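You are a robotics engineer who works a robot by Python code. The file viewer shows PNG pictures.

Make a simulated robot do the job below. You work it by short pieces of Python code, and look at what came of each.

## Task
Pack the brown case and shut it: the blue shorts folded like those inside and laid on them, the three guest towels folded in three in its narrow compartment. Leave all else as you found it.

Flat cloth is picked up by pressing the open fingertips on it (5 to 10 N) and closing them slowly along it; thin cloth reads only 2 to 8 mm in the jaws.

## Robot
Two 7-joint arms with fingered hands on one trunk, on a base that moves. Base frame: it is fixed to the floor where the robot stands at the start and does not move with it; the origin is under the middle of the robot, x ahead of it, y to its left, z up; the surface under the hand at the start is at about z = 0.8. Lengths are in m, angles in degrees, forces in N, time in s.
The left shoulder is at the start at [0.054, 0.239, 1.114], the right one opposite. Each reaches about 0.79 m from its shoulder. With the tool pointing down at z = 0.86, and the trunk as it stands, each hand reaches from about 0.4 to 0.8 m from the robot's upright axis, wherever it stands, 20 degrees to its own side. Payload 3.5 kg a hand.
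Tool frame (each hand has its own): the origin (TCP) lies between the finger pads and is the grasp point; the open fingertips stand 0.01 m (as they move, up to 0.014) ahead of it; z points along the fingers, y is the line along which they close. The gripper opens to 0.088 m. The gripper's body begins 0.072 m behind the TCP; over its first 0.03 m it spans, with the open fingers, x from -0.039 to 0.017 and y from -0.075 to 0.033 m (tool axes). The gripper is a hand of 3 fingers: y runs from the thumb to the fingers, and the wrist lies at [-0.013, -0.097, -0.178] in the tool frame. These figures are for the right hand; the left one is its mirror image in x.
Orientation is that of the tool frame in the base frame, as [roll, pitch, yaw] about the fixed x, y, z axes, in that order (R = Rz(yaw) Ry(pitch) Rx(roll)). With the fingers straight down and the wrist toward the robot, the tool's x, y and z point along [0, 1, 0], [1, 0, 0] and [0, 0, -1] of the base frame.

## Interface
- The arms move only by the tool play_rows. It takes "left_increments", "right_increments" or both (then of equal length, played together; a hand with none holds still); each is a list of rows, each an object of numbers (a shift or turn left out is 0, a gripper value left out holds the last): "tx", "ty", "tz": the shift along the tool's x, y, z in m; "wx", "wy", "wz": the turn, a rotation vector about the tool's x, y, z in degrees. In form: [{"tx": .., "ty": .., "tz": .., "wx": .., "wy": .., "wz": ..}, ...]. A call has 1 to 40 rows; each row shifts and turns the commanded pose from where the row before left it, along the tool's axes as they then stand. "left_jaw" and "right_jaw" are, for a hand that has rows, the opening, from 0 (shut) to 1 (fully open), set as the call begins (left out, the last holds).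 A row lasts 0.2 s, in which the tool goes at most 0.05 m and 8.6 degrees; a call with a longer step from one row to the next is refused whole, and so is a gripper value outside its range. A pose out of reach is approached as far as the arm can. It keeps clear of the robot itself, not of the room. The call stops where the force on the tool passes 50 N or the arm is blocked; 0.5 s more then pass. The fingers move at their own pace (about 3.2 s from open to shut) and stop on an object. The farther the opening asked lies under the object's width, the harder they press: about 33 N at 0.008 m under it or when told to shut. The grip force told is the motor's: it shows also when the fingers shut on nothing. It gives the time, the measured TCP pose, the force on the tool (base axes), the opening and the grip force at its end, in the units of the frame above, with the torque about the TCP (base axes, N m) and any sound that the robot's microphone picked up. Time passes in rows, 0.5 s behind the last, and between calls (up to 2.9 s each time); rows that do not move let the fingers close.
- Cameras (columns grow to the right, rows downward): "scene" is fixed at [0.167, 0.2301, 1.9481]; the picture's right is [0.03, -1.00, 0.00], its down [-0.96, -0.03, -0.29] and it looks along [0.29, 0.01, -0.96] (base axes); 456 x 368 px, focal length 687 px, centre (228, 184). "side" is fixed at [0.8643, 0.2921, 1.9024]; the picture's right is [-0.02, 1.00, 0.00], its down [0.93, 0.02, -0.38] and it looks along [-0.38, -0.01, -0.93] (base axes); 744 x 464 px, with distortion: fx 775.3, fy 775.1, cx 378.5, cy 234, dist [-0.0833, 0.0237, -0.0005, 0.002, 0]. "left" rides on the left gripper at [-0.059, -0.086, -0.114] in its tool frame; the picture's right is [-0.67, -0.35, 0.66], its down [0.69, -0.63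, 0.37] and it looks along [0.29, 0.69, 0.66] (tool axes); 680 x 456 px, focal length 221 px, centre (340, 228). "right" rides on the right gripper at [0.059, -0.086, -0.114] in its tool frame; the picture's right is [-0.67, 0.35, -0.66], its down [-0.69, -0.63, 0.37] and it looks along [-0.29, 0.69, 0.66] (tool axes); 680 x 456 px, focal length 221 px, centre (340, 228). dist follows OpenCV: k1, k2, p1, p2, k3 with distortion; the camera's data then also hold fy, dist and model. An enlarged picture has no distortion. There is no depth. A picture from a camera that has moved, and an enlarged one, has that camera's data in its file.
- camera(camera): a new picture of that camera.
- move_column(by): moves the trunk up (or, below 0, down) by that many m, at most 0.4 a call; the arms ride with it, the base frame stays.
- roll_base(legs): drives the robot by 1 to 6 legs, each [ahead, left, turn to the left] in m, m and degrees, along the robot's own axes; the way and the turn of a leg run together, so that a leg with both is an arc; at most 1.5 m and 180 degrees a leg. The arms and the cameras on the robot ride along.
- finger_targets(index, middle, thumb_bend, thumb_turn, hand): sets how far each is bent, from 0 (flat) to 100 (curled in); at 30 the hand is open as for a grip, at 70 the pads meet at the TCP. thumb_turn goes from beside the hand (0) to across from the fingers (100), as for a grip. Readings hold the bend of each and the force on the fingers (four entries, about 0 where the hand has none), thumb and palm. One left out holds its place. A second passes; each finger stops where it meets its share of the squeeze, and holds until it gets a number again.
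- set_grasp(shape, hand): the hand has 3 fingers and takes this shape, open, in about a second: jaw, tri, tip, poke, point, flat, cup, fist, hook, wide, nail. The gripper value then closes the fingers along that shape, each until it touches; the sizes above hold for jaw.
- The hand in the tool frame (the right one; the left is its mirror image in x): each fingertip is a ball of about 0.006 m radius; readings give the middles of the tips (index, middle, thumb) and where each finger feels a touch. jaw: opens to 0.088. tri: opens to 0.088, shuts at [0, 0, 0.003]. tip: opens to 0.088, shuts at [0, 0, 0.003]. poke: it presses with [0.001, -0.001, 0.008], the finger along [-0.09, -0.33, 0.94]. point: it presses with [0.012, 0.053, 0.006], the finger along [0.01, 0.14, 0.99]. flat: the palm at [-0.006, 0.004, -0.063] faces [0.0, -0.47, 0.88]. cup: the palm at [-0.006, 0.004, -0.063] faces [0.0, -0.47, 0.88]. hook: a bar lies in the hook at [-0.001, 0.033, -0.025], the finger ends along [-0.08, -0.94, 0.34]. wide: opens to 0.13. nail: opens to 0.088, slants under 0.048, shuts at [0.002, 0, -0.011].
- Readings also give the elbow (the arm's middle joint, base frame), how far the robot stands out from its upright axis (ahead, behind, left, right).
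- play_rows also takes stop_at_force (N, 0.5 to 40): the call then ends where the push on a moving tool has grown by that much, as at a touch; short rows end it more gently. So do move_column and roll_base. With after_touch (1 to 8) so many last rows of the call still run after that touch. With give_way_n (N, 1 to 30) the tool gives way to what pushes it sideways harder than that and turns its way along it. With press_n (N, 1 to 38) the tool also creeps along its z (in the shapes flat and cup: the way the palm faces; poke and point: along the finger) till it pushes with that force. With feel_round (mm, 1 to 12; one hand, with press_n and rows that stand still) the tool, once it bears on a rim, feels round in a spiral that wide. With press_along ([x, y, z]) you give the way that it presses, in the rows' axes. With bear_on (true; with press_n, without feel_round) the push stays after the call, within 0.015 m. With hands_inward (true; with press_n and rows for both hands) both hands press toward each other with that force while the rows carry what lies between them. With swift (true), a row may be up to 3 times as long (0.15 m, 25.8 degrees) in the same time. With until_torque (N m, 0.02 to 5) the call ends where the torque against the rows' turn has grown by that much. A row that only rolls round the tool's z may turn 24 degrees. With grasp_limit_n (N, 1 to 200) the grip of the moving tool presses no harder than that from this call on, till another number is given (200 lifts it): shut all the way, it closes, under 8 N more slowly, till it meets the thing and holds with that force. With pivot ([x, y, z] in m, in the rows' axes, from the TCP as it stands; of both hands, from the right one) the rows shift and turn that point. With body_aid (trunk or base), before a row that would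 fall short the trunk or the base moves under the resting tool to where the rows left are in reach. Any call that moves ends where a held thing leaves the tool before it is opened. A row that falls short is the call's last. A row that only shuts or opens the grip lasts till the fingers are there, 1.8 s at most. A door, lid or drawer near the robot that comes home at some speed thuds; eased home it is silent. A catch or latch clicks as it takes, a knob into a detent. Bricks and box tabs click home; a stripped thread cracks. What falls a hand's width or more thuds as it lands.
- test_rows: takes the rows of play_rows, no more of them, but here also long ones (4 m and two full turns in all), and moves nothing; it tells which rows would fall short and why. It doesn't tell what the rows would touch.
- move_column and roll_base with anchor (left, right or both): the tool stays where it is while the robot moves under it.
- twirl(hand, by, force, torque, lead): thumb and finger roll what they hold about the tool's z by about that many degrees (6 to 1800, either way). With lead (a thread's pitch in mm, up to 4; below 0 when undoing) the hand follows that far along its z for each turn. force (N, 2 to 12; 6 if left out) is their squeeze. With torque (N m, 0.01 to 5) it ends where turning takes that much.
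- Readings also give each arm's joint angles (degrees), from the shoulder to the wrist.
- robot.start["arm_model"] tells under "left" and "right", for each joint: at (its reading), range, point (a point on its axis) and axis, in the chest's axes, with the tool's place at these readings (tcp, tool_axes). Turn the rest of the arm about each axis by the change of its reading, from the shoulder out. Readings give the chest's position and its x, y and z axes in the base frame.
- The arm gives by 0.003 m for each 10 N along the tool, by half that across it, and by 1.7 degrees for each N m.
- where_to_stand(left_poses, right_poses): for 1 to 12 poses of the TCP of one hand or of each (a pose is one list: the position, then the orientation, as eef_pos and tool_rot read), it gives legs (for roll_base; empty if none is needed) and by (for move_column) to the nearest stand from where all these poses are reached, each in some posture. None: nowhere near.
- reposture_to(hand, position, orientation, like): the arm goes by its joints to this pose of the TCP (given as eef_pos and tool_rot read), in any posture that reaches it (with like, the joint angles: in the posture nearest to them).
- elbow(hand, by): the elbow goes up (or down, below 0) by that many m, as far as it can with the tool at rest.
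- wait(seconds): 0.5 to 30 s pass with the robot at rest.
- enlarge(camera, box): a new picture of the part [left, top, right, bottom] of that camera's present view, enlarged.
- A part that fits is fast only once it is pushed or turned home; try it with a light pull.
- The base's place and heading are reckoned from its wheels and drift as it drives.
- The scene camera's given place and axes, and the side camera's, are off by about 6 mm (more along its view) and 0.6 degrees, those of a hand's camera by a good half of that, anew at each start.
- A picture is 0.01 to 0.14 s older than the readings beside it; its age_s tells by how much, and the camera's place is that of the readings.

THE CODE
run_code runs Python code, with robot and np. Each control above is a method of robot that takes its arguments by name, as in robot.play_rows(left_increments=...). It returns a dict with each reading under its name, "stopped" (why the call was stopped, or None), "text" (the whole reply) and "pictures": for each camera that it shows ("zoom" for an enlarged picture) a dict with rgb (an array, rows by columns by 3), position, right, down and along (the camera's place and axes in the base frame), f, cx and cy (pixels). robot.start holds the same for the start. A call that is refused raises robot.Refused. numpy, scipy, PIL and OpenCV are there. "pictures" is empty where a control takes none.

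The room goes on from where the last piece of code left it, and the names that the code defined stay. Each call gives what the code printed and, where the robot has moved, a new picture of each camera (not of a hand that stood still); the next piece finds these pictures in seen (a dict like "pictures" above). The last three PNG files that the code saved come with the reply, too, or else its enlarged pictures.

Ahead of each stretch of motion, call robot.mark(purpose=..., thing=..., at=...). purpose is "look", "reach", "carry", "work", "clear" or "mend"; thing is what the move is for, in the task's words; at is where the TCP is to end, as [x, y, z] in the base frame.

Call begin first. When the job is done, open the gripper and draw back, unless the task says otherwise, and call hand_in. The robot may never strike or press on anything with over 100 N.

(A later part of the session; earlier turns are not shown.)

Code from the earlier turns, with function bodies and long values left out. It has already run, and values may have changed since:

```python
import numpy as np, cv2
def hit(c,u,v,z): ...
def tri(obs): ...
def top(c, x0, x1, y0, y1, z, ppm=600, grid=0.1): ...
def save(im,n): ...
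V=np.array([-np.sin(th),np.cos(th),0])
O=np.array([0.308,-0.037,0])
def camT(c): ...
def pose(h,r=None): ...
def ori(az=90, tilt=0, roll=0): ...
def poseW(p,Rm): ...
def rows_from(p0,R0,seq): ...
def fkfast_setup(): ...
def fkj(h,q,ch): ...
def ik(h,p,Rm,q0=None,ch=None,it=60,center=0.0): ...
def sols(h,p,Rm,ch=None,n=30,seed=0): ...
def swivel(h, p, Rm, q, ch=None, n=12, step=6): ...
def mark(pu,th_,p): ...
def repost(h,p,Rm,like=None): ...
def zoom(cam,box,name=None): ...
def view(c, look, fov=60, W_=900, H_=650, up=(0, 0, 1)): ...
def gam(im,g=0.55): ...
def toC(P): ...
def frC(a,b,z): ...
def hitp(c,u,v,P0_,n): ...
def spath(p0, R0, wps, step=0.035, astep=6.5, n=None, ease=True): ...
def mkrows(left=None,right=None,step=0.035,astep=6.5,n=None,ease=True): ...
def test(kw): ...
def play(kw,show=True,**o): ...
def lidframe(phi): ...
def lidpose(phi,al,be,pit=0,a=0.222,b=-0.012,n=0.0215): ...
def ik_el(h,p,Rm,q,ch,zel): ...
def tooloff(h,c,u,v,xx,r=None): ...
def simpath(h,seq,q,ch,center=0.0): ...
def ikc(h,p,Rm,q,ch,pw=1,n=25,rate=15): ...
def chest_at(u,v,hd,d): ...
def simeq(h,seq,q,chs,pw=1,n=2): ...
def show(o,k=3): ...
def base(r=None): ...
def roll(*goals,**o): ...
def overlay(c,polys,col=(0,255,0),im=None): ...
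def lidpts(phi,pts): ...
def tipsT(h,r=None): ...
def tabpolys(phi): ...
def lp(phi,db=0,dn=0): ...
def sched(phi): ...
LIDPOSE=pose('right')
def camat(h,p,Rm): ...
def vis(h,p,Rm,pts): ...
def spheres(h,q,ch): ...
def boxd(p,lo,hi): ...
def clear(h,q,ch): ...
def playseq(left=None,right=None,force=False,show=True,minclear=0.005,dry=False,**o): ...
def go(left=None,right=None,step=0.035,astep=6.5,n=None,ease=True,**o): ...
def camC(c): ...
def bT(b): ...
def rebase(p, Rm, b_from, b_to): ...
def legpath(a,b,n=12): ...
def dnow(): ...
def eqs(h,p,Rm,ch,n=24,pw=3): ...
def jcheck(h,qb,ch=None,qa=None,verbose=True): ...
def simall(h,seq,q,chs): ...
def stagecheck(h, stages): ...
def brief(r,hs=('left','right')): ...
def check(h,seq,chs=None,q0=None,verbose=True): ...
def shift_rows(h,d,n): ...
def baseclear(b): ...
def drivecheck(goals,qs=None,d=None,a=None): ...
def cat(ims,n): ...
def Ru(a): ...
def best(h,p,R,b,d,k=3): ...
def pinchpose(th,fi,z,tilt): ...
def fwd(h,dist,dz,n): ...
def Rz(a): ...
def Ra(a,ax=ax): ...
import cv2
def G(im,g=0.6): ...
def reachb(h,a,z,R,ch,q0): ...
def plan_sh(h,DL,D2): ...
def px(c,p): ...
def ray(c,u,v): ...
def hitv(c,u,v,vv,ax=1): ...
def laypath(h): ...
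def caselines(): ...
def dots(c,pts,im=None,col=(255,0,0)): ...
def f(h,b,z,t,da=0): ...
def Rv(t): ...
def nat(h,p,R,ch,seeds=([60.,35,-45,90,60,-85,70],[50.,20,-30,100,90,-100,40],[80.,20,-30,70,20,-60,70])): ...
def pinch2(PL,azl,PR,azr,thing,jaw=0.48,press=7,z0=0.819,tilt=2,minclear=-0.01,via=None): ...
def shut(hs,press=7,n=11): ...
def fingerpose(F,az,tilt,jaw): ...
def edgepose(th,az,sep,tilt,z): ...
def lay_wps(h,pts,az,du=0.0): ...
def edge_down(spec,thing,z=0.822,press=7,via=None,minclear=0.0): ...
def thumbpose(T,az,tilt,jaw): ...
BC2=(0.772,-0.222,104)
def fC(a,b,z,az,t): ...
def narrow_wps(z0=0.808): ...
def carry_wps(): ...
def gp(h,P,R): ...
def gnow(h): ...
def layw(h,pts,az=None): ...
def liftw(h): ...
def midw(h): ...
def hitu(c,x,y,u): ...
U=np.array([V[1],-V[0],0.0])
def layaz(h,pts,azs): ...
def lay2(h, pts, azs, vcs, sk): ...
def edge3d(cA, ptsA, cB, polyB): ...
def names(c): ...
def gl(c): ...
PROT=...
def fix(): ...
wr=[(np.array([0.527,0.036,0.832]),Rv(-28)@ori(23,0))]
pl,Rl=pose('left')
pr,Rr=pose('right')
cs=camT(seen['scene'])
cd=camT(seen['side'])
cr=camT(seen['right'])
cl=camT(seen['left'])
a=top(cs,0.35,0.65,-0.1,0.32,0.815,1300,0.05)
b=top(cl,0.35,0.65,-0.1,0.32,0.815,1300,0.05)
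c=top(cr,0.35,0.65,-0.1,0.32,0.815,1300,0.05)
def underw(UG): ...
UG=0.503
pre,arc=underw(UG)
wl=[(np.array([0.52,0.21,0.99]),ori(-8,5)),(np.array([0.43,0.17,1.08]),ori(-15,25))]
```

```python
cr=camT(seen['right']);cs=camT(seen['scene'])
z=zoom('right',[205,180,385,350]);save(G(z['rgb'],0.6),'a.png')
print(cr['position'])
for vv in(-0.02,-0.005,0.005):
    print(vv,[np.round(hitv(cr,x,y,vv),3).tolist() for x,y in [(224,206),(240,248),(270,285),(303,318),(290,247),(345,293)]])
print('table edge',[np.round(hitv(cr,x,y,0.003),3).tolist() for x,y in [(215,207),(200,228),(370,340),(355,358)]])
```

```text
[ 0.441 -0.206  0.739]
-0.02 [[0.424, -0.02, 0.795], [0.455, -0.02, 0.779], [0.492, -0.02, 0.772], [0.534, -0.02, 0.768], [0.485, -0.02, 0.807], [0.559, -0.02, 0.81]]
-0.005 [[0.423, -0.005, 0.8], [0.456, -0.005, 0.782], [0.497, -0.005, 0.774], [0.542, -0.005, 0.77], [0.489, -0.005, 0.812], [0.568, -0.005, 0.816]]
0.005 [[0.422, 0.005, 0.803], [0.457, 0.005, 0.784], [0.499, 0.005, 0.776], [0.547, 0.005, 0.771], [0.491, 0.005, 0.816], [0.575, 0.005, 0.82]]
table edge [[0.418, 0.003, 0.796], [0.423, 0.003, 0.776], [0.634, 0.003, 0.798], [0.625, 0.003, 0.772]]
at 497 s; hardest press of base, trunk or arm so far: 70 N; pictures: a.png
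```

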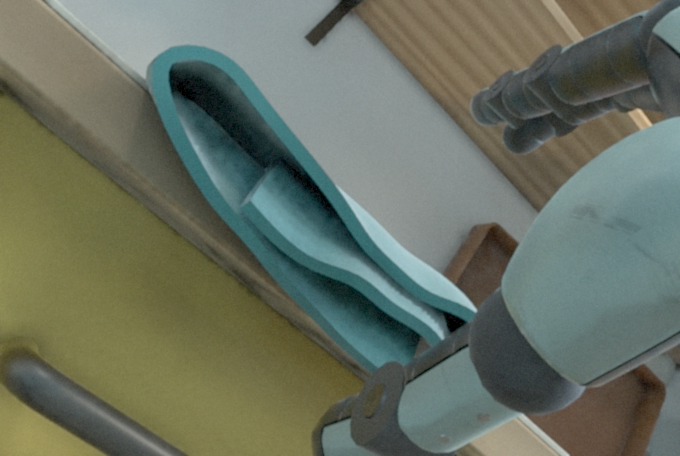

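```python
arc=[thumbpose((UG,v,z),88,82,1) for v,z in [(-0.04,0.749),(-0.003,0.752),(-0.003,0.764)]]
mark('reach','teal guest towel',(UG,0.004,0.816))
r=go(right=arc,step=0.018)
w2=[thumbpose((UG,-0.006,0.779),88,80,0.8),thumbpose((UG,-0.008,0.798),88,75,0.45)]
r=go(right=w2,n=9,ease=False,right_jaw=0.45,stop_at_force=15)
print(np.round(tipsT('right'),3))
z=zoom('right',[235,170,435,340]);save(G(z['rgb'],0.6),'a.png')
```

```text
CHECK right 6 (0.042, 'palm-table', 4, 3) q [ 47.  18. -40.  80.  -9.  39.  25.] elbz [0.78, 0.77, 0.76, 0.77] err [0.0, 0.0, 0.0, 0.0]
t 498.4 stopped: None | base [ 0.025 -0.304 23.7  ]
  right [0.503 0.003 0.814] z [ 0.04  0.99 -0.14] y [0.01 0.14 0.99] F [ 2.2 -2.3 -0.4] gap 0.08 grip 0.1 q [ 46.  18. -39.  81. -10.  38.  25.] elb [ 0.39 -0.45  0.76]
CHECK right 9 (0.043, 'palm-table', 0, 0) q [ 48.  24. -42.  88.  -5.  26.  32.] elbz [0.79, 0.78, 0.78, 0.78] err [0.0, 0.0, 0.0, 0.0]
t 500.8 stopped: None | base [ 0.025 -0.304 23.6  ]
  right [ 0.503 -0.002  0.824] z [ 0.03  0.97 -0.26] y [0.   0.26 0.97] F [ 2.1 -3.3 -0.9] gap 0.0399 grip 0.0 q [ 48.  24. -42.  89.  -7.  26.  33.] elb [ 0.41 -0.47  0.78]
[[ 0.499  0.008  0.849]
 [ 0.513  0.008  0.848]
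 [ 0.504 -0.006  0.797]]
at 501 s; hardest press of base, trunk or arm so far: 70 N; pictures: scene, right, side, a.png
```

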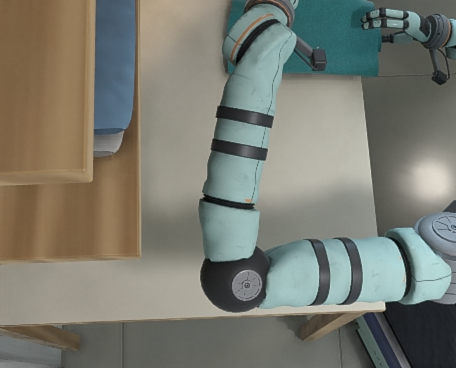

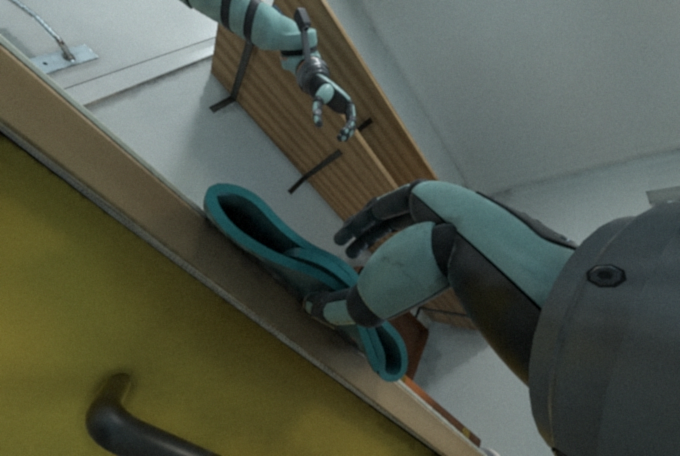

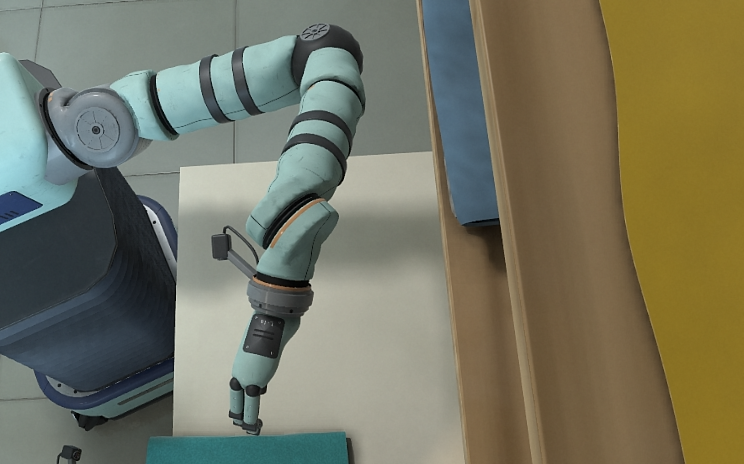

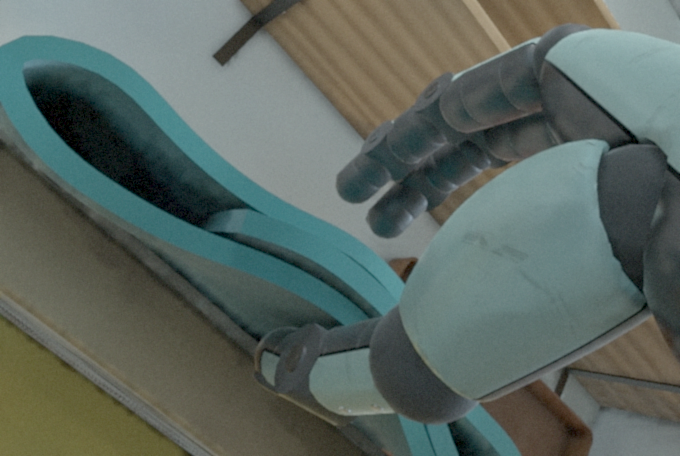

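```python
mark('reach','teal guest towel',(UG,0.01,0.822))
sq=spath(*pose('right'),[(np.array([UG,0.0,0.827]),ori(88,72)),(np.array([UG,0.011,0.824]),ori(88,69))],n=6,ease=False)
rows=rows_from(*pose('right'),sq)+[dict(tx=0.0)]*5
r=play({'right_increments':rows},right_jaw=0.0,stop_at_force=15)
print(np.round(tipsT('right'),3),r['right_finger forces'])
z=zoom('right',[235,170,435,340]);save(G(z['rgb'],0.6),'a.png')
```

```text
t 503.1 stopped: None | base [ 0.025 -0.304 23.6  ]
  right [0.503 0.01  0.824] z [ 0.03  0.93 -0.36] y [0.01 0.36 0.93] F [ 1.5 -2.7  2.6] gap 0.0 grip 25.4 q [ 52.  26. -45.  91.  -4.  16.  39.] elb [ 0.43 -0.47  0.79]
[[0.497 0.016 0.827]
 [0.513 0.017 0.826]
 [0.503 0.011 0.813]] [0.0, 0.0, 0.1, 0.0, 0.0, 0.0]
at 503 s; hardest press of base, trunk or arm so far: 70 N; pictures: scene, right, side, a.png
```

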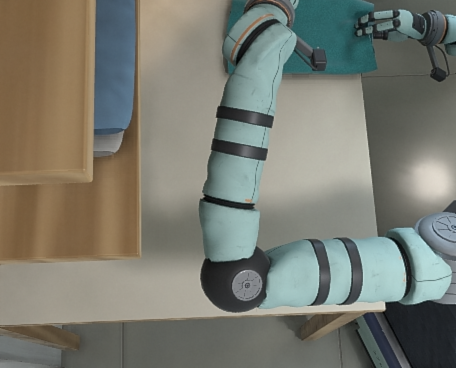

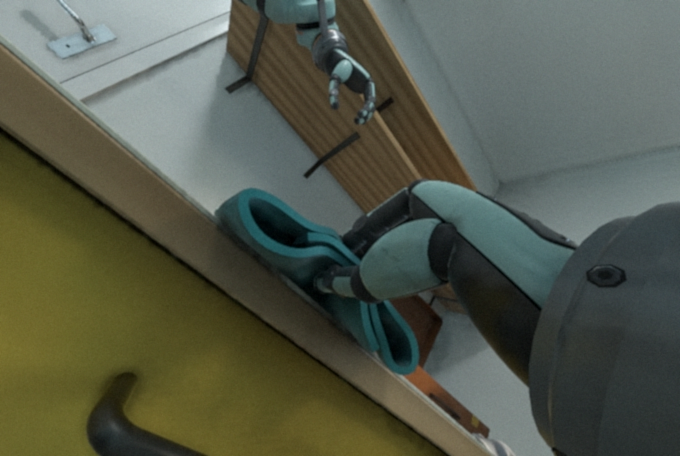

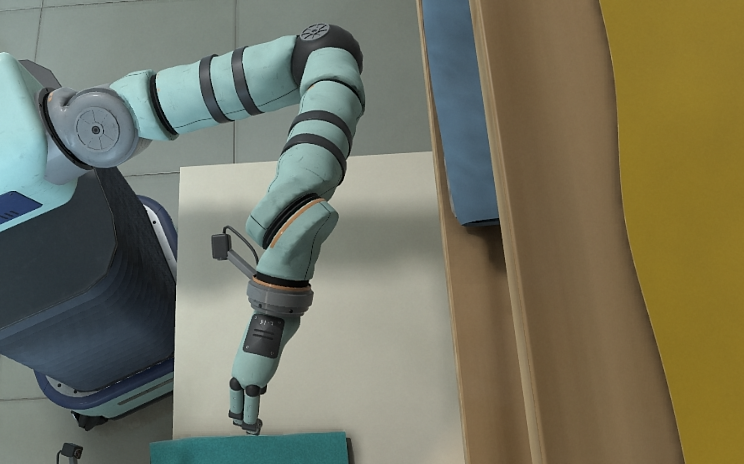

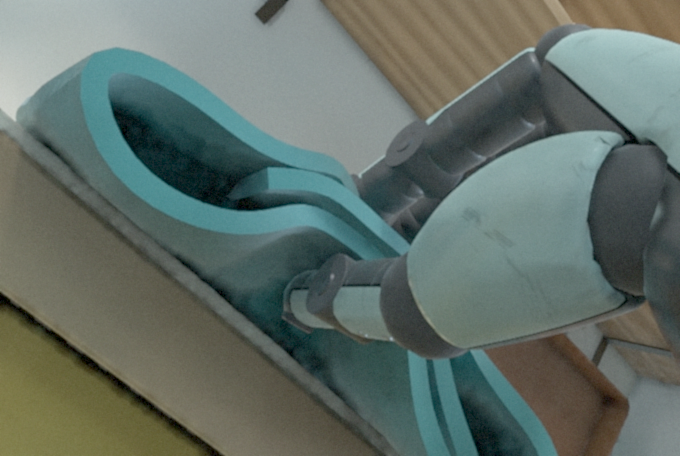

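```python
cw=carry_wps();print([w[0] for w in cw], pose('left')[0])
DZ=0.012
SW=[fC(0.15,0.11,1.17+DZ,98,62),fC(0.39,0.17,1.16+DZ,82,63)]
IN=[fC(0.393,0.225,1.145+DZ,79,64),fC(0.396,0.243,1.108+DZ,76,66),fC(0.40,0.279,1.095+DZ,72,68),fC(0.402,0.281,1.06+DZ,72,68)]
LY=[fC(0.402,0.276,1.042+DZ,73,67),fC(0.401,0.235,1.005+DZ,78,60),fC(0.40,0.175,0.945+DZ,83,47),fC(0.399,0.12,0.893+DZ,85,30),fC(0.397,0.085,0.875+DZ,86,18),fC(0.396,0.062,0.868+DZ,87,9),fC(0.396,0.068,0.847+DZ,87,3)]
stagecheck('right',[('rows',cw),('ride',BC2),('rows',SW),('rows',IN),('rows',LY)])
stagecheck('left',[('ride',BC2),('rows',[(np.array([0.70,0.2,1.08]),ori(35,25))])])
print(rebase(*pose('left'),BC2,base())[0])
go(right=cw,dry=True)
```

```text
[array([0.503, 0.006, 0.854]), array([0.508, 0.02 , 0.964]), array([ 0.533, -0.01 ,  1.094]), array([ 0.673, -0.284,  1.17 ])] [0.43  0.169 1.08 ]
[20, 28, 46, 52, 66] CHECK right 66 (-0.017, 'elbow-table', 58, 1) q [  2.  79.  38.  65. 103. -78.   6.] elbz [0.93, 0.93, 1.06, 0.97] err [0.0, 0.0, 0.0, 0.0]
[8, 19] CHECK left 19 (0.117, 'wrist-shelf', 0, 3) q [102.  57. -40. 125. 105. -68.  49.] elbz [1.08, 1.07, 1.09, 1.08] err [0.0, 0.0, 0.0, 0.0]
[0.373 0.257 1.08 ]
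CHECK right 20 (0.052, 'palm-table', 0, 3) q [ 66.  77.  -9. 124.  47. -64.  74.] elbz [0.96, 0.96, 1.03, 1.01] err [0.0, 0.0, 0.0, 0.0]
at 503 s; hardest press of base, trunk or arm so far: 70 N; pictures: scene, side
```

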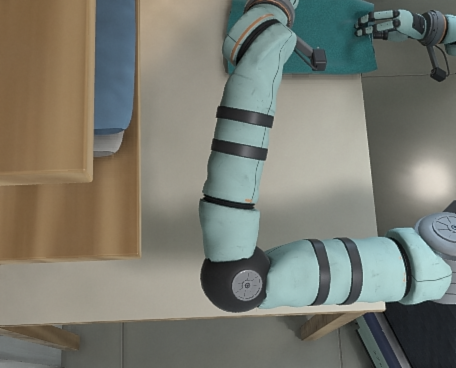

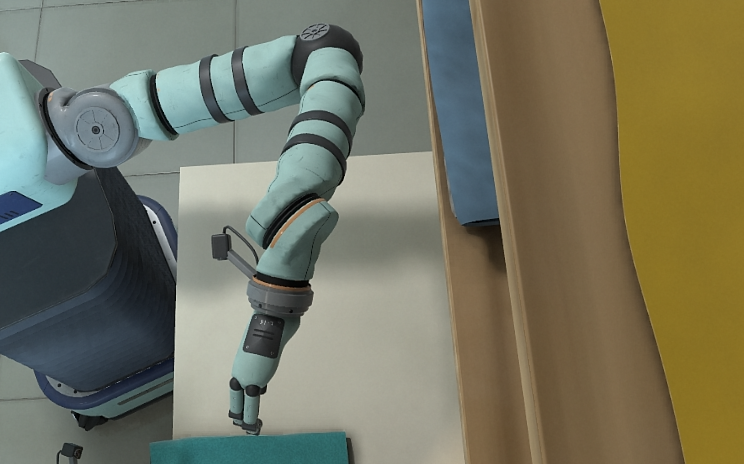

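```python
mark('carry','teal guest towel',cw[-1][0])
r=go(right=cw,step=0.03)
drivecheck([BC2])
```

```text
CHECK right 23 (0.05, 'palm-table', 0, 0) q [ 66.  76.  -9. 124.  48. -65.  74.] elbz [0.96, 0.97, 1.03, 1.01] err [0.0, 0.0, 0.0, 0.0]
t 508.9 stopped: None | base [ 0.025 -0.304 23.6  ]
  right [ 0.673 -0.283  1.17 ] z [ 0.73  0.5  -0.47] y [0.39 0.27 0.88] F [2.4 0.6 1.9] gap 0.0 grip 25.0 q [ 69.  84. -16. 125.  44. -59.  82.] elb [ 0.46 -0.66  1.04]
DRIVE {'left': (0.109, 'wrist-shelf', array([ 0.06, -0.33, 27.62])), 'right': (0.099, 'palm-shelf', array([  0.77,  -0.22, 104.  ]))} column 0.017 legs 0.043
at 509 s; hardest press of base, trunk or arm so far: 70 N; pictures: scene, right, side
```

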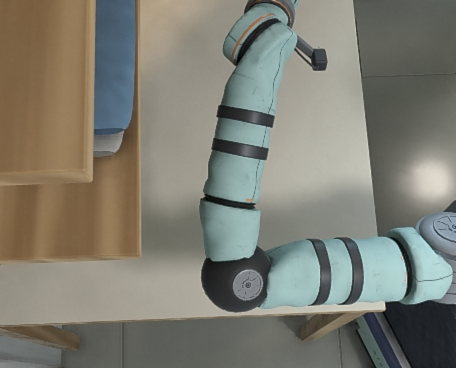

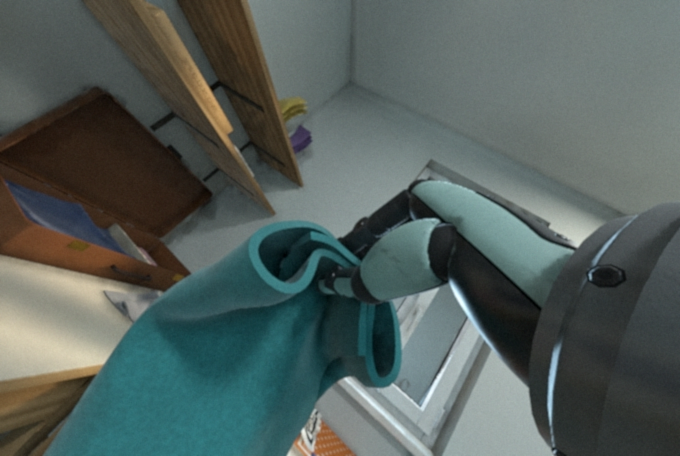

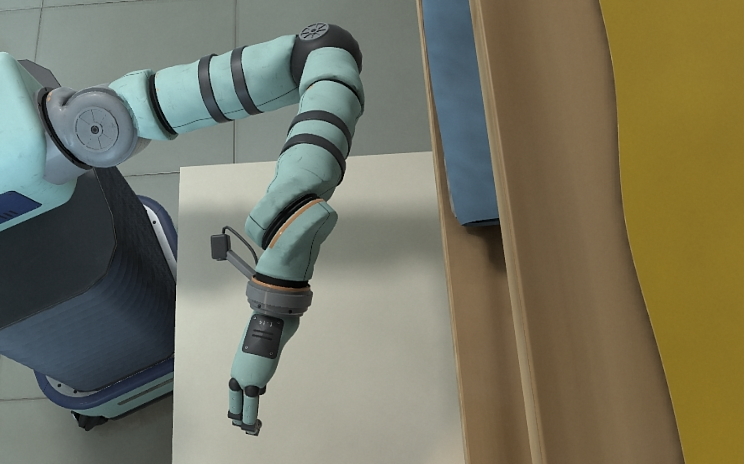

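```python
mark('carry','teal guest towel',(0.86,0.42,1.17))
r=roll(BC2)
```

```text
t 513.8 stopped: None | base [  0.773  -0.226 103.8  ]
  left [0.375 0.253 1.08 ] z [ 0.17  0.38 -0.91] y [0.37 0.83 0.42] F [-0.4  1.3 -1.8] gap 0.0307 grip 0.0 q [ 74.  99. -27. 108. 128. -57.  12.] elb [ 0.22 -0.15  1.09]
  right [0.86  0.418 1.169] z [-0.38  0.8  -0.47] y [-0.2   0.42  0.88] F [1.5 2.3 0.4] gap 0.0 grip 24.9 q [ 69.  84. -16. 125.  44. -59.  82.] elb [1.2  0.15 1.04]
  > cut short: leg 1
at 514 s; hardest press of base, trunk or arm so far: 70 N; pictures: scene, right, left, side
```

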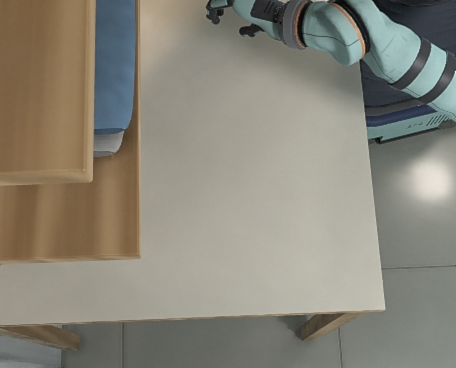

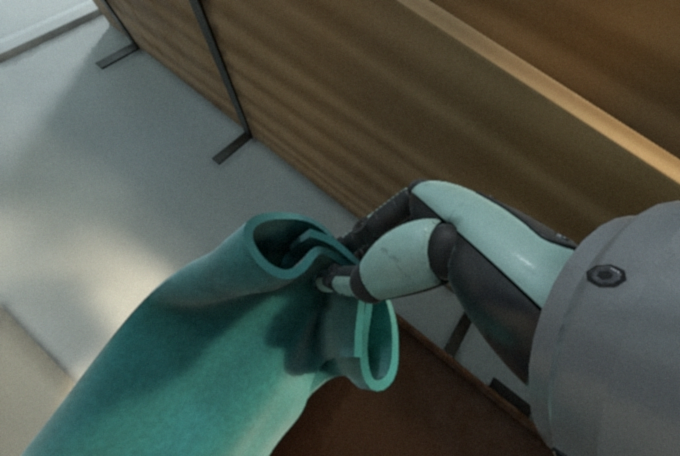

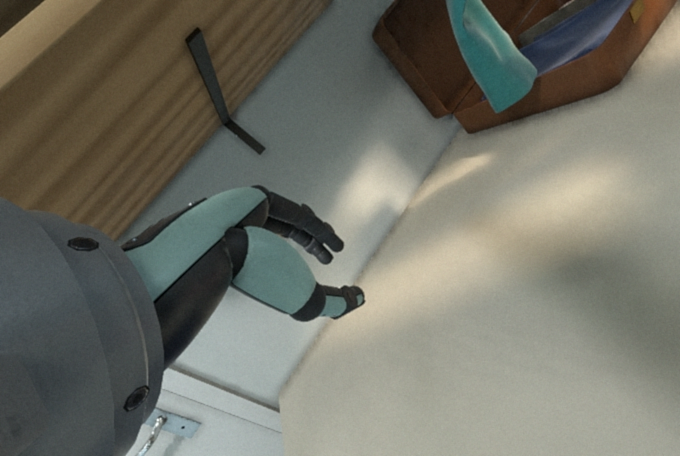

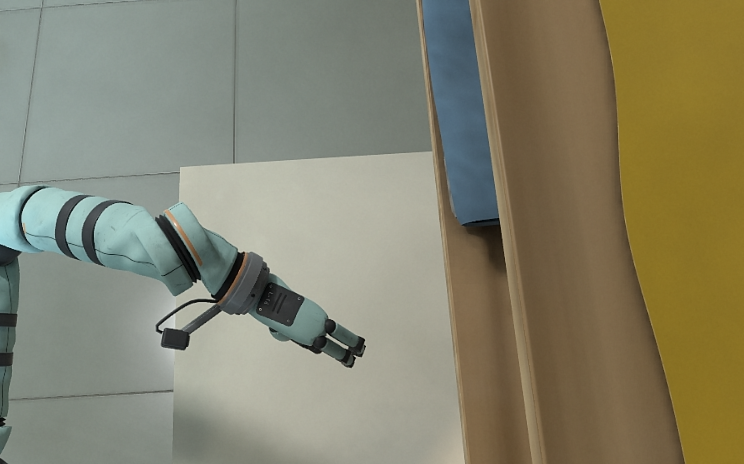

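```python
print(r['text'][-260:])
cl=camT(seen['left']);cr=camT(seen['right'])
z=zoom('left',[360,0,680,200])
im=dots(z,caselines());save(im,'a.png')
print('bracket',px(cr,(1.149,0.749,1.348)))
wl=[(np.array([0.70,0.2,1.08]),ori(35,25))]
go(left=wl,right=SW,dry=True)
```

```text
.3]
stands out: [0.62, 0.26, 0.58, 0.58]
chest position: [1.0766, -0.1403, 1.0248]
chest axes: [[-0.3022, 0.9032, -0.3048], [-0.9483, -0.3172, 0.0001], [-0.0966, 0.2891, 0.9524]]
hardest press of base, trunk or arm so far: 70 N
stops so far: 3
cut short: leg 1
bracket [478.398 309.963]
CHECK left 18 (0.157, 'elbow-table', 7, 1) q [102.  58. -40. 124. 105. -67.  47.] elbz [1.07, 1.07, 1.09, 1.08] err [0.0, 0.0, 0.0, 0.0]
CHECK right 18 (0.08, 'elbow-table', 12, 1) q [ 19.  88.  41.  62.  94. -30. -10.] elbz [0.97, 0.98, 1.03, 1.02] err [0.0, 0.0, 0.0, 0.0]
at 518 s; hardest press of base, trunk or arm so far: 70 N; pictures: scene, side, a.png
```

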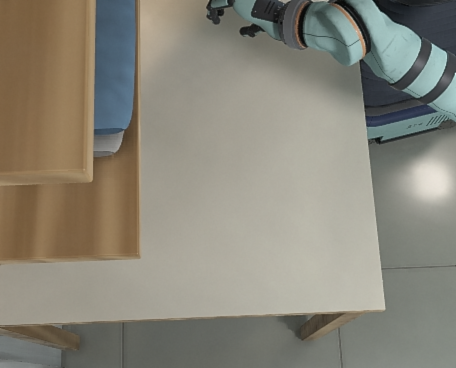

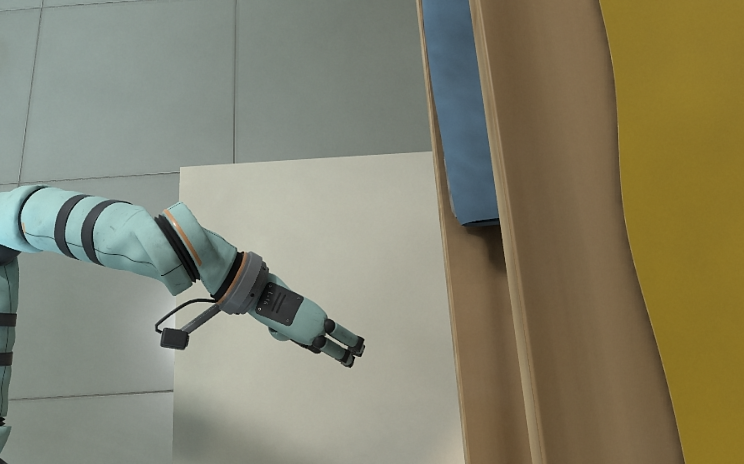

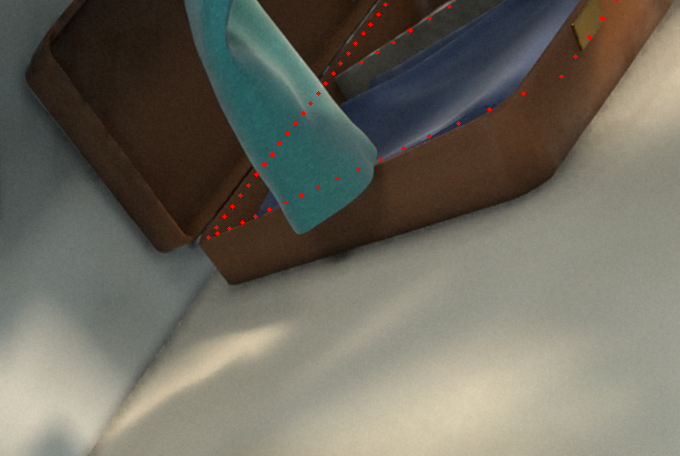

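```python
mark('carry','teal guest towel',SW[-1][0])
r=go(left=wl,right=SW,step=0.032)
z=zoom('left',[300,70,480,230]);save(G(dots(z,caselines()),0.7),'a.png')
stagecheck('right',[('rows',IN),('rows',LY)])
```

```text
CHECK left 19 (0.157, 'elbow-table', 7, 1) q [102.  58. -40. 124. 105. -67.  47.] elbz [1.07, 1.07, 1.09, 1.08] err [0.0, 0.0, 0.0, 0.0]
CHECK right 19 (0.079, 'elbow-table', 12, 1) q [ 20.  88.  41.  62.  93. -30. -10.] elbz [0.97, 0.98, 1.03, 1.02] err [0.0, 0.0, 0.0, 0.0]
t 523.0 stopped: None | base [  0.773  -0.227 103.8  ]
  left [0.699 0.2   1.079] z [ 0.35  0.24 -0.91] y [0.74 0.52 0.42] F [-0.5  1.9  0.2] gap 0.0307 grip 0.2 q [104.  60. -43. 124. 106. -64.  47.] elb [0.3  0.04 1.09]
  right [1.373 0.485 1.172] z [ 0.12  0.88 -0.46] y [0.07 0.45 0.89] F [-0.8  3.   0.6] gap 0.0 grip 25.1 q [ 14.  90.  42.  62.  97. -27. -11.] elb [1.26 0.05 1.03]
[6, 20] CHECK right 20 (-0.016, 'elbow-table', 12, 1) q [  1.  82.  34.  64. 106. -74.   5.] elbz [0.93, 0.94, 1.06, 0.98] err [0.0, 0.0, 0.0, 0.0]
at 523 s; hardest press of base, trunk or arm so far: 70 N; pictures: scene, right, left, side, a.png
```

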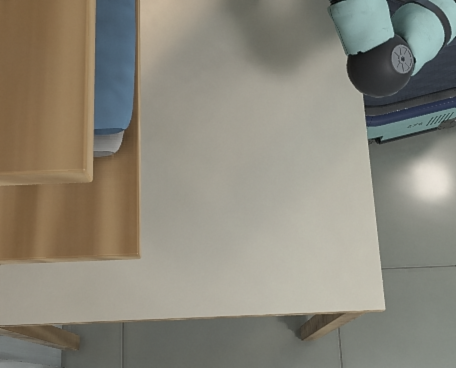

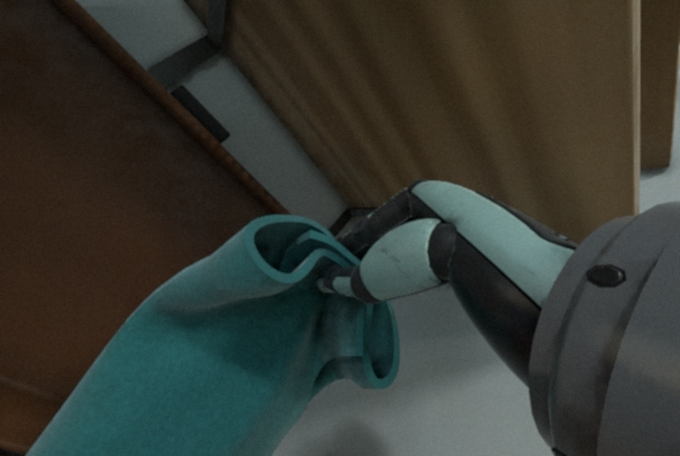

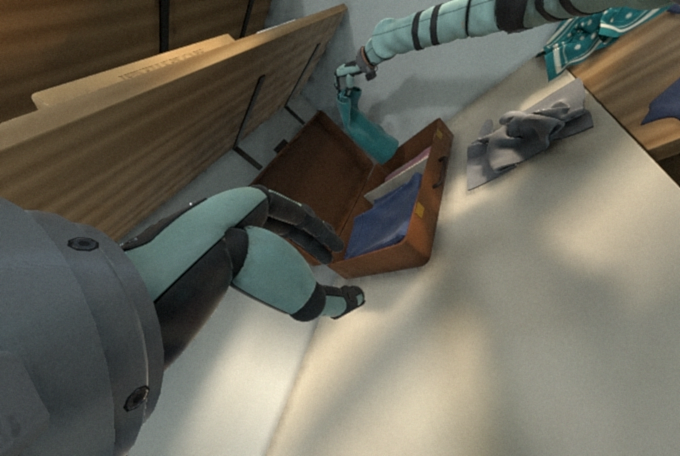

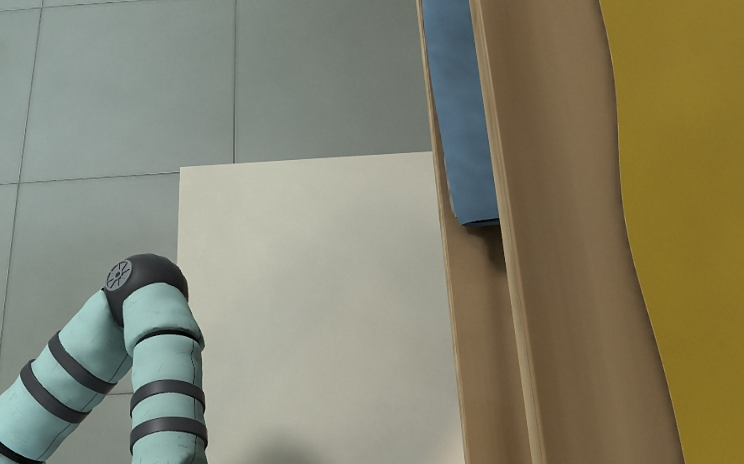

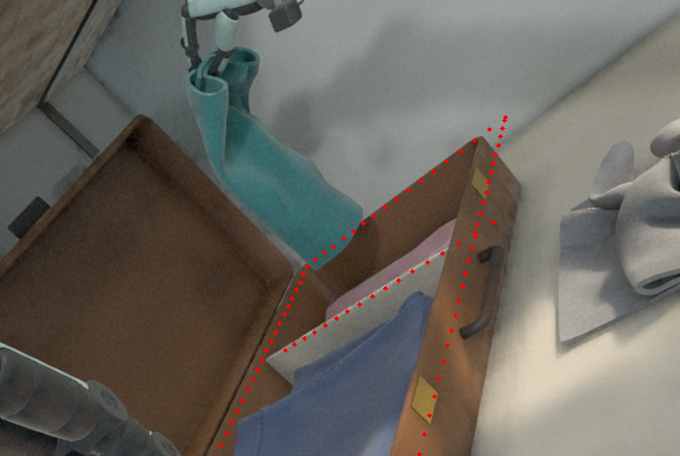

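```python
def hita(c,x,y,a0):
    o=np.array(c['position']);d=ray(c,x,y);oc=np.array(toC(o));dc=np.array(toC(o+d))-oc
    return oc+dc*(a0-oc[0])/dc[0]
def hitC(c,x,y,z0): return np.array(toC(hit(c,x,y,z0)))
for x,y in [(315,268),(362,215),(345,245),(222,183),(190,90),(258,55)]:
    print((x,y),[np.round(hita(z,x,y,a0)[1:],3).tolist() for a0 in (0.33,0.39,0.45)])
print('rim',[np.round(hitC(z,x,y,0.886),3).tolist() for x,y in [(482,137),(455,225),(430,305),(392,450),(303,267),(240,400)]])
print('foot',[np.round(hitC(z,x,y,0.801),3).tolist() for x,y in [(521,190),(495,330),(472,450)]])
print(toC(pose('right')[0]))
```

```text
(315, 268) [[0.208, 0.93], [0.252, 0.91], [0.295, 0.89]]
(362, 215) [[0.114, 0.948], [0.149, 0.93], [0.183, 0.912]]
(345, 245) [[0.155, 0.931], [0.194, 0.911], [0.233, 0.892]]
(222, 183) [[0.216, 1.085], [0.26, 1.079], [0.305, 1.073]]
(190, 90) [[0.161, 1.177], [0.2, 1.18], [0.239, 1.182]]
(258, 55) [[0.079, 1.145], [0.111, 1.145], [0.143, 1.145]]
rim [[0.491, 0.028, 0.886], [0.304, 0.031, 0.886], [0.172, 0.033, 0.886], [-0.011, 0.029, 0.886], [0.504, 0.348, 0.886], [0.197, 0.341, 0.886]]
foot [[0.49, 0.031, 0.801], [0.219, 0.029, 0.801], [0.057, 0.028, 0.801]]
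[0.39  0.17  1.172]
at 523 s; hardest press of base, trunk or arm so far: 70 N; pictures: none, as the robot has not moved
```

```python
cl=camT(seen['left']);cr=camT(seen['right'])
print('table edge',[np.round(hit(cl,x,y,0.801),3).tolist() for x,y in [(570,72),(620,122),(678,184)]])
print('bracket L',px(cl,(1.149,0.749,1.348)),'R',px(cr,(1.149,0.749,1.348)))
za=zoom('left',[200,100,320,200]);zb=zoom('right',[140,0,300,150])
ia=dots(za,[(1.149,0.749,1.348)]);ib=dots(zb,[(1.149,0.749,1.348)])
cat([G(ia,0.6),G(ib,0.5)],'both.png')
im=dots(cl,[(u_,0.0,0.801) for u_ in np.arange(0.6,1.6,0.05)]+[(u_,0.745,0.801) for u_ in np.arange(0.3,1.6,0.05)]+[(1.6,v_,0.801) for v_ in np.arange(0,0.75,0.05)]+[(u_,0.32,1.35) for u_ in np.arange(0.6,1.6,0.05)])
save(cv2.resize(G(im,0.7),None,fx=1.8,fy=1.8),'a.png')
```

```text
table edge [[1.402, 0.048, 0.801], [1.127, 0.038, 0.801], [0.961, 0.033, 0.801]]
bracket L [236.845 142.217] R [229.58   54.051]
at 526 s; hardest press of base, trunk or arm so far: 70 N; pictures: both.png, a.png
```

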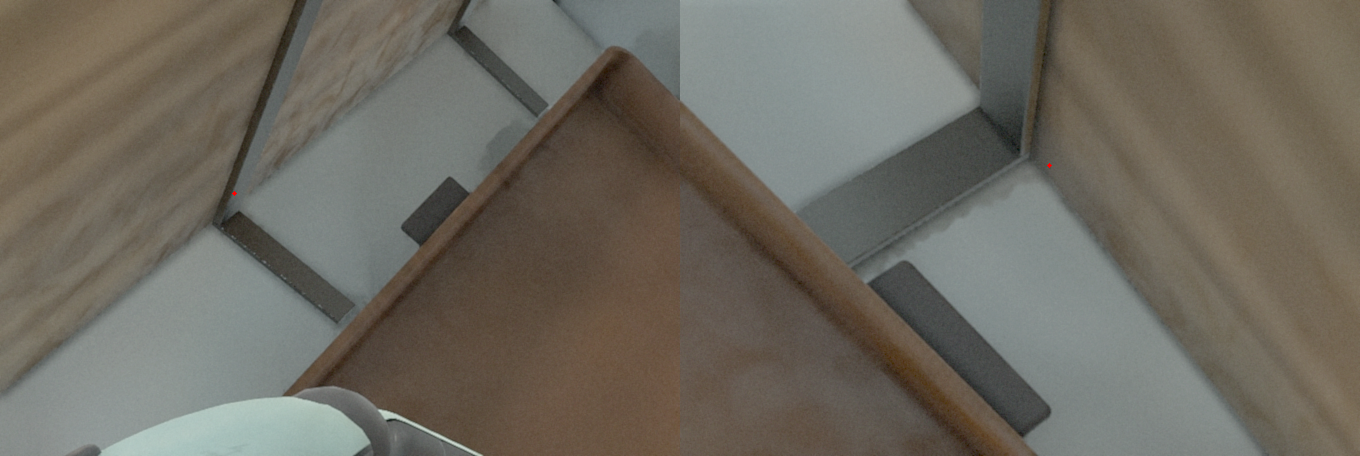

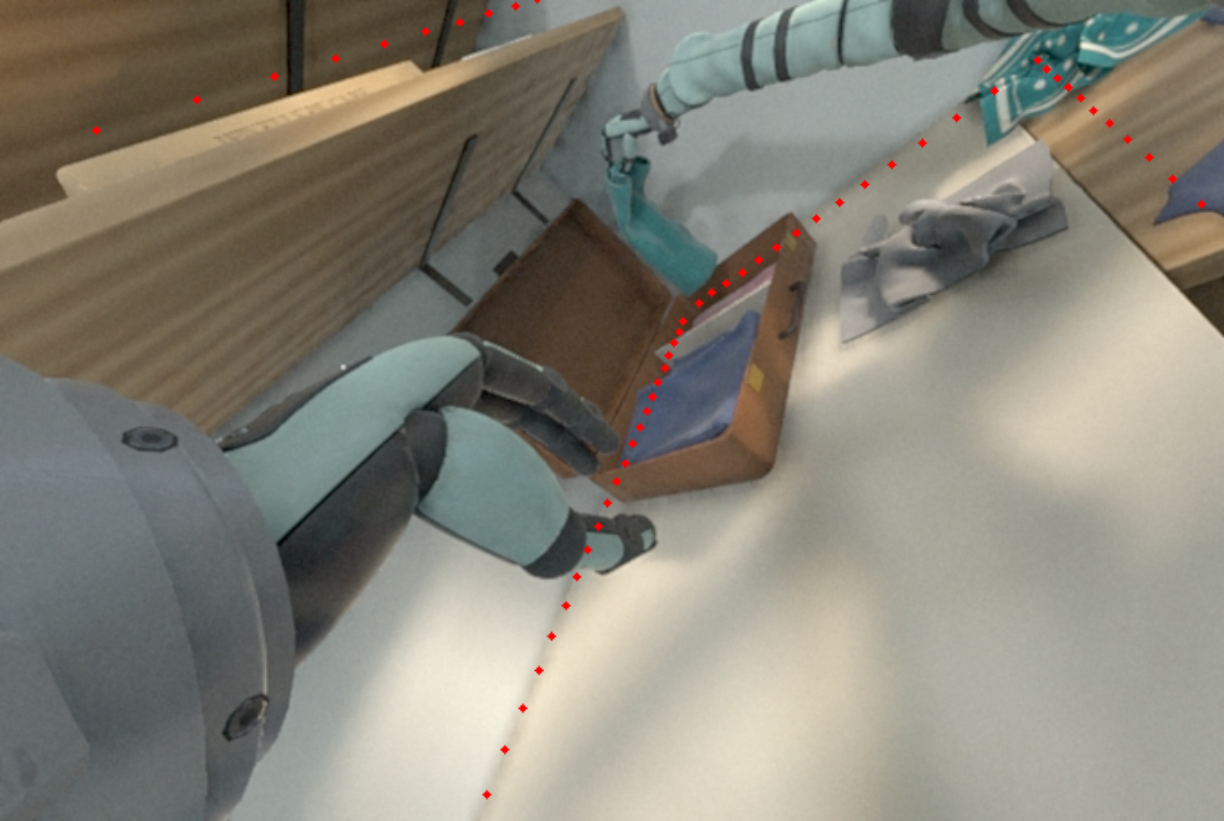

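```python
zz=zoom('left',[325,50,395,110])
pr,Rr=pose('right')
im=dots(zz,list(tipsT('right'))+[cr['position'],pr+Rr@[-0.013,-0.097,-0.178]])
print(tri([(za,218,224),(zb,345,157)]),tri([(za,232,212),(zb,300,107)]))
print('tab',tri([(za,450,178),(zb,370,410)]),tri([(za,402,228),(zb,226,261)]))
save(G(im,0.7),'a.png')
print(LIDPOSE)
```

```text
(array([1.133, 0.769, 1.348]), array([0.003, 0.003])) (array([1.123, 0.735, 1.334]), array([0.002, 0.002]))
tab (array([1.243, 0.684, 1.241]), array([0., 0.])) (array([1.174, 0.687, 1.241]), array([0., 0.]))
(array([1.214, 0.669, 1.229]), array([[-0.262, -0.393,  0.882],
       [ 0.062,  0.905,  0.421],
       [-0.963,  0.165, -0.212]]))
at 526 s; hardest press of base, trunk or arm so far: 70 N; pictures: a.png
```

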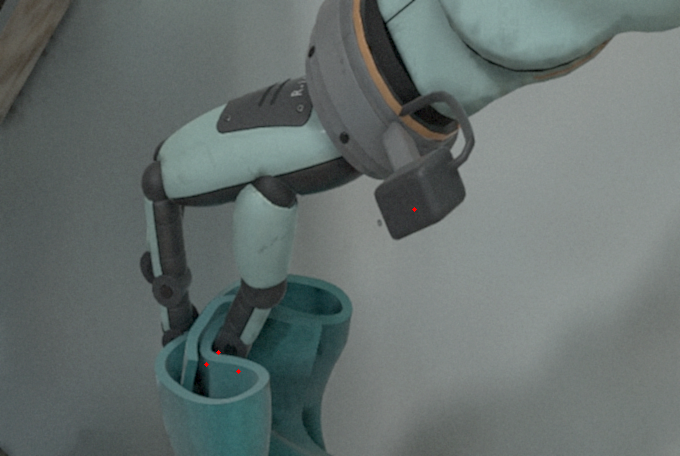

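```python
O=O-0.008*U+0.02*V;PROT['O']=O.copy()
print(base(),toC(pose('right')[0]))
z=zoom('left',[300,70,480,230]);save(G(dots(z,caselines()),0.7),'a.png')
stagecheck('right',[('rows',IN),('rows',LY)])
sq=spath(*pose('right'),IN+LY)
print(robot.test_rows(right_increments=rows_from(*pose('right'),sq))['text'])
```

```text
(np.float64(0.7805097246340916), np.float64(-0.24650866505668179), np.float64(103.8)) [0.399 0.15  1.172]
[7, 21] CHECK right 21 (0.018, 'elbow-table', 13, 3) q [ 14.  78.  32.  61.  98. -81.   7.] elbz [1.04, 1.04, 1.04, 0.96] err [0.048, 0.048, 0.048, 0.003]
every row is in reach
right fingertips at the last pose, as now bent (base frame): [[1.633, 0.477, 0.856], [1.648, 0.477, 0.855], [1.638, 0.463, 0.855]]
at 526 s; hardest press of base, trunk or arm so far: 70 N; pictures: scene, side, a.png
```

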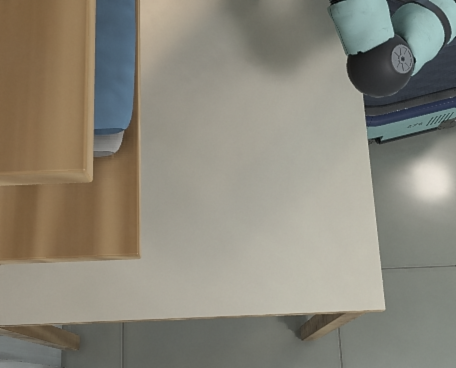

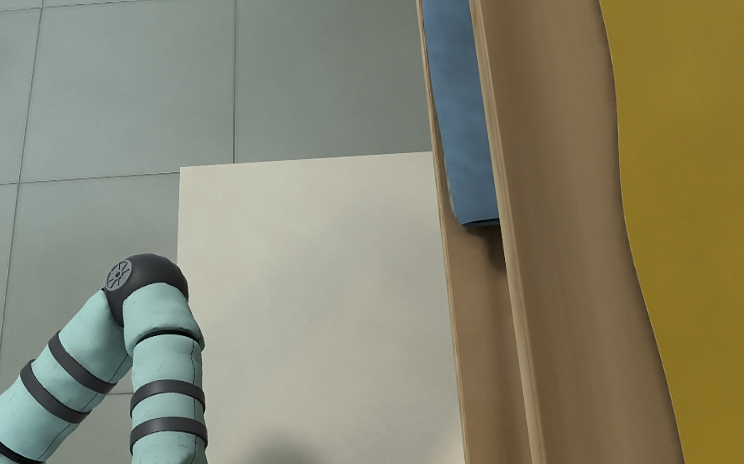

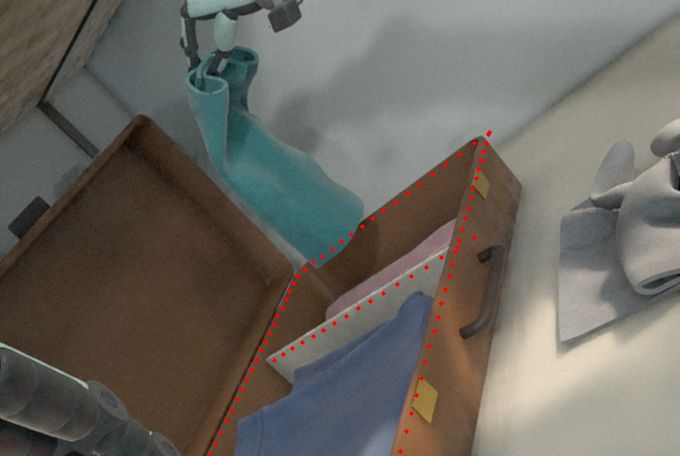

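```python
zz=zoom('left',[335,85,435,175]);save(G(zz['rgb'],0.55),'a.png')
```

```text
at 526 s; hardest press of base, trunk or arm so far: 70 N; pictures: a.png
```

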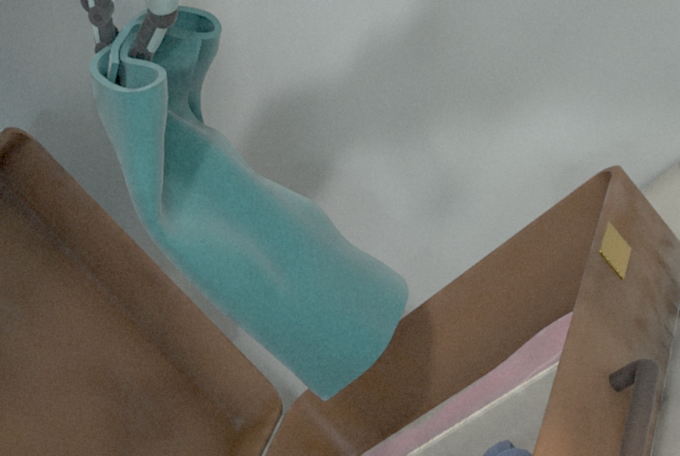

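```python
IN=[fC(0.398,0.215,1.155,79,64),fC(0.399,0.24,1.12,76,66),fC(0.401,0.275,1.105,72,68),fC(0.402,0.278,1.078,72,68)]
mark('carry','teal guest towel',IN[-1][0])
r=go(right=IN,step=0.018,minclear=-0.03)
print(toC(pose('right')[0]))
z=zoom('left',[325,95,455,215]);save(G(z['rgb'],0.6),'a.png')
```

```text
CHECK right 12 (0.085, 'fore-case', 11, 1) q [ 75.  67.  34.  23. 100. -21. -83.] elbz [1.01, 1.01, 1.01, 1.01] err [0.0, 0.0, 0.0, 0.0]
t 529.2 stopped: None | base [  0.781  -0.247 103.8  ]
  right [1.391 0.594 1.078] z [ 0.29  0.88 -0.37] y [0.12 0.35 0.93] F [-1.3  2.3  3.1] gap 0.0 grip 25.1 q [ 76.  69.  30.  19. 110. -21. -89.] elb [1.17 0.17 1.02]
[0.403 0.279 1.078]
at 529 s; hardest press of base, trunk or arm so far: 70 N; pictures: scene, right, side, a.png
```

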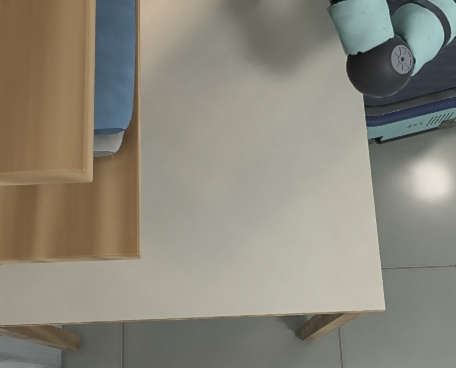

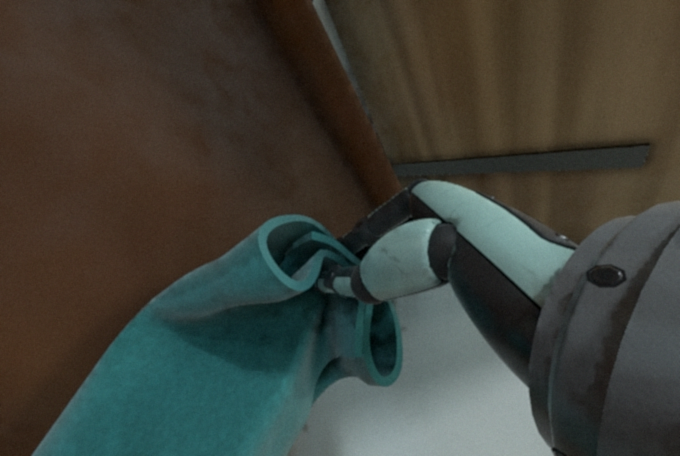

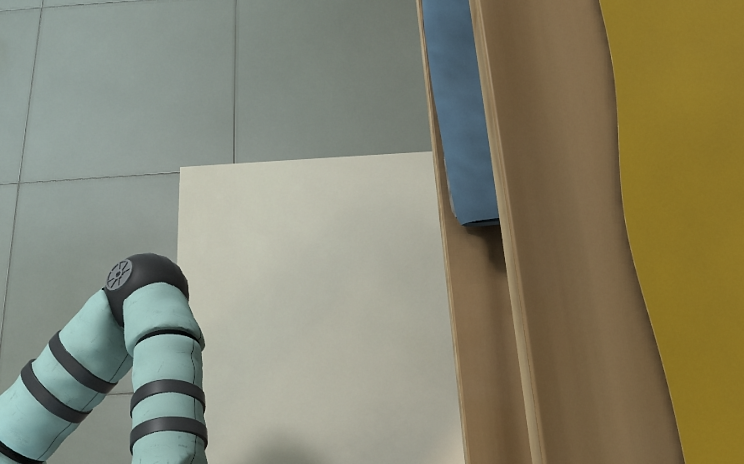

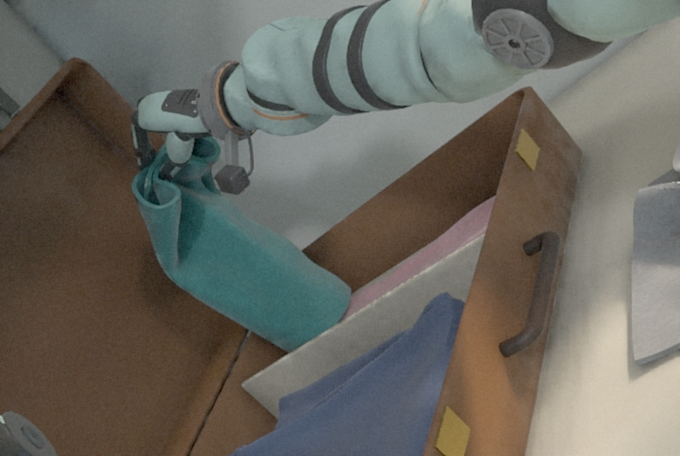

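```python
for x,y in [(290,350),(351,290),(340,320),(300,252),(170,278),(495,197),(352,295)]:
    print((x,y),[np.round(hita(z,x,y,a0)[1:],3).tolist() for a0 in (0.33,0.40,0.44,0.47)])
LY=[fC(0.402,0.274,1.056,73,67),fC(0.401,0.235,1.019,78,60),fC(0.40,0.175,0.959,83,47),fC(0.399,0.12,0.907,85,30),fC(0.397,0.085,0.885,86,18)]
go(right=LY,step=0.018,dry=True)
```

```text
(290, 350) [[0.272, 0.866], [0.333, 0.836], [0.367, 0.819], [0.393, 0.806]]
(351, 290) [[0.169, 0.885], [0.218, 0.857], [0.247, 0.841], [0.268, 0.829]]
(340, 320) [[0.202, 0.865], [0.255, 0.835], [0.285, 0.817], [0.307, 0.804]]
(300, 252) [[0.179, 0.945], [0.23, 0.923], [0.259, 0.911], [0.28, 0.901]]
(170, 278) [[0.312, 1.006], [0.377, 0.991], [0.414, 0.982], [0.442, 0.976]]
(495, 197) [[0.015, 0.884], [0.047, 0.856], [0.066, 0.84], [0.08, 0.828]]
(352, 295) [[0.172, 0.88], [0.222, 0.852], [0.25, 0.835], [0.271, 0.823]]
CHECK right 18 (-0.011, 'elbow-table', 11, 1) q [  2.  76.  40.  70.  96. -62.   3.] elbz [0.91, 0.9, 1.03, 0.95] err [0.0, 0.0, 0.0, 0.0]
at 529 s; hardest press of base, trunk or arm so far: 70 N; pictures: scene, side
```

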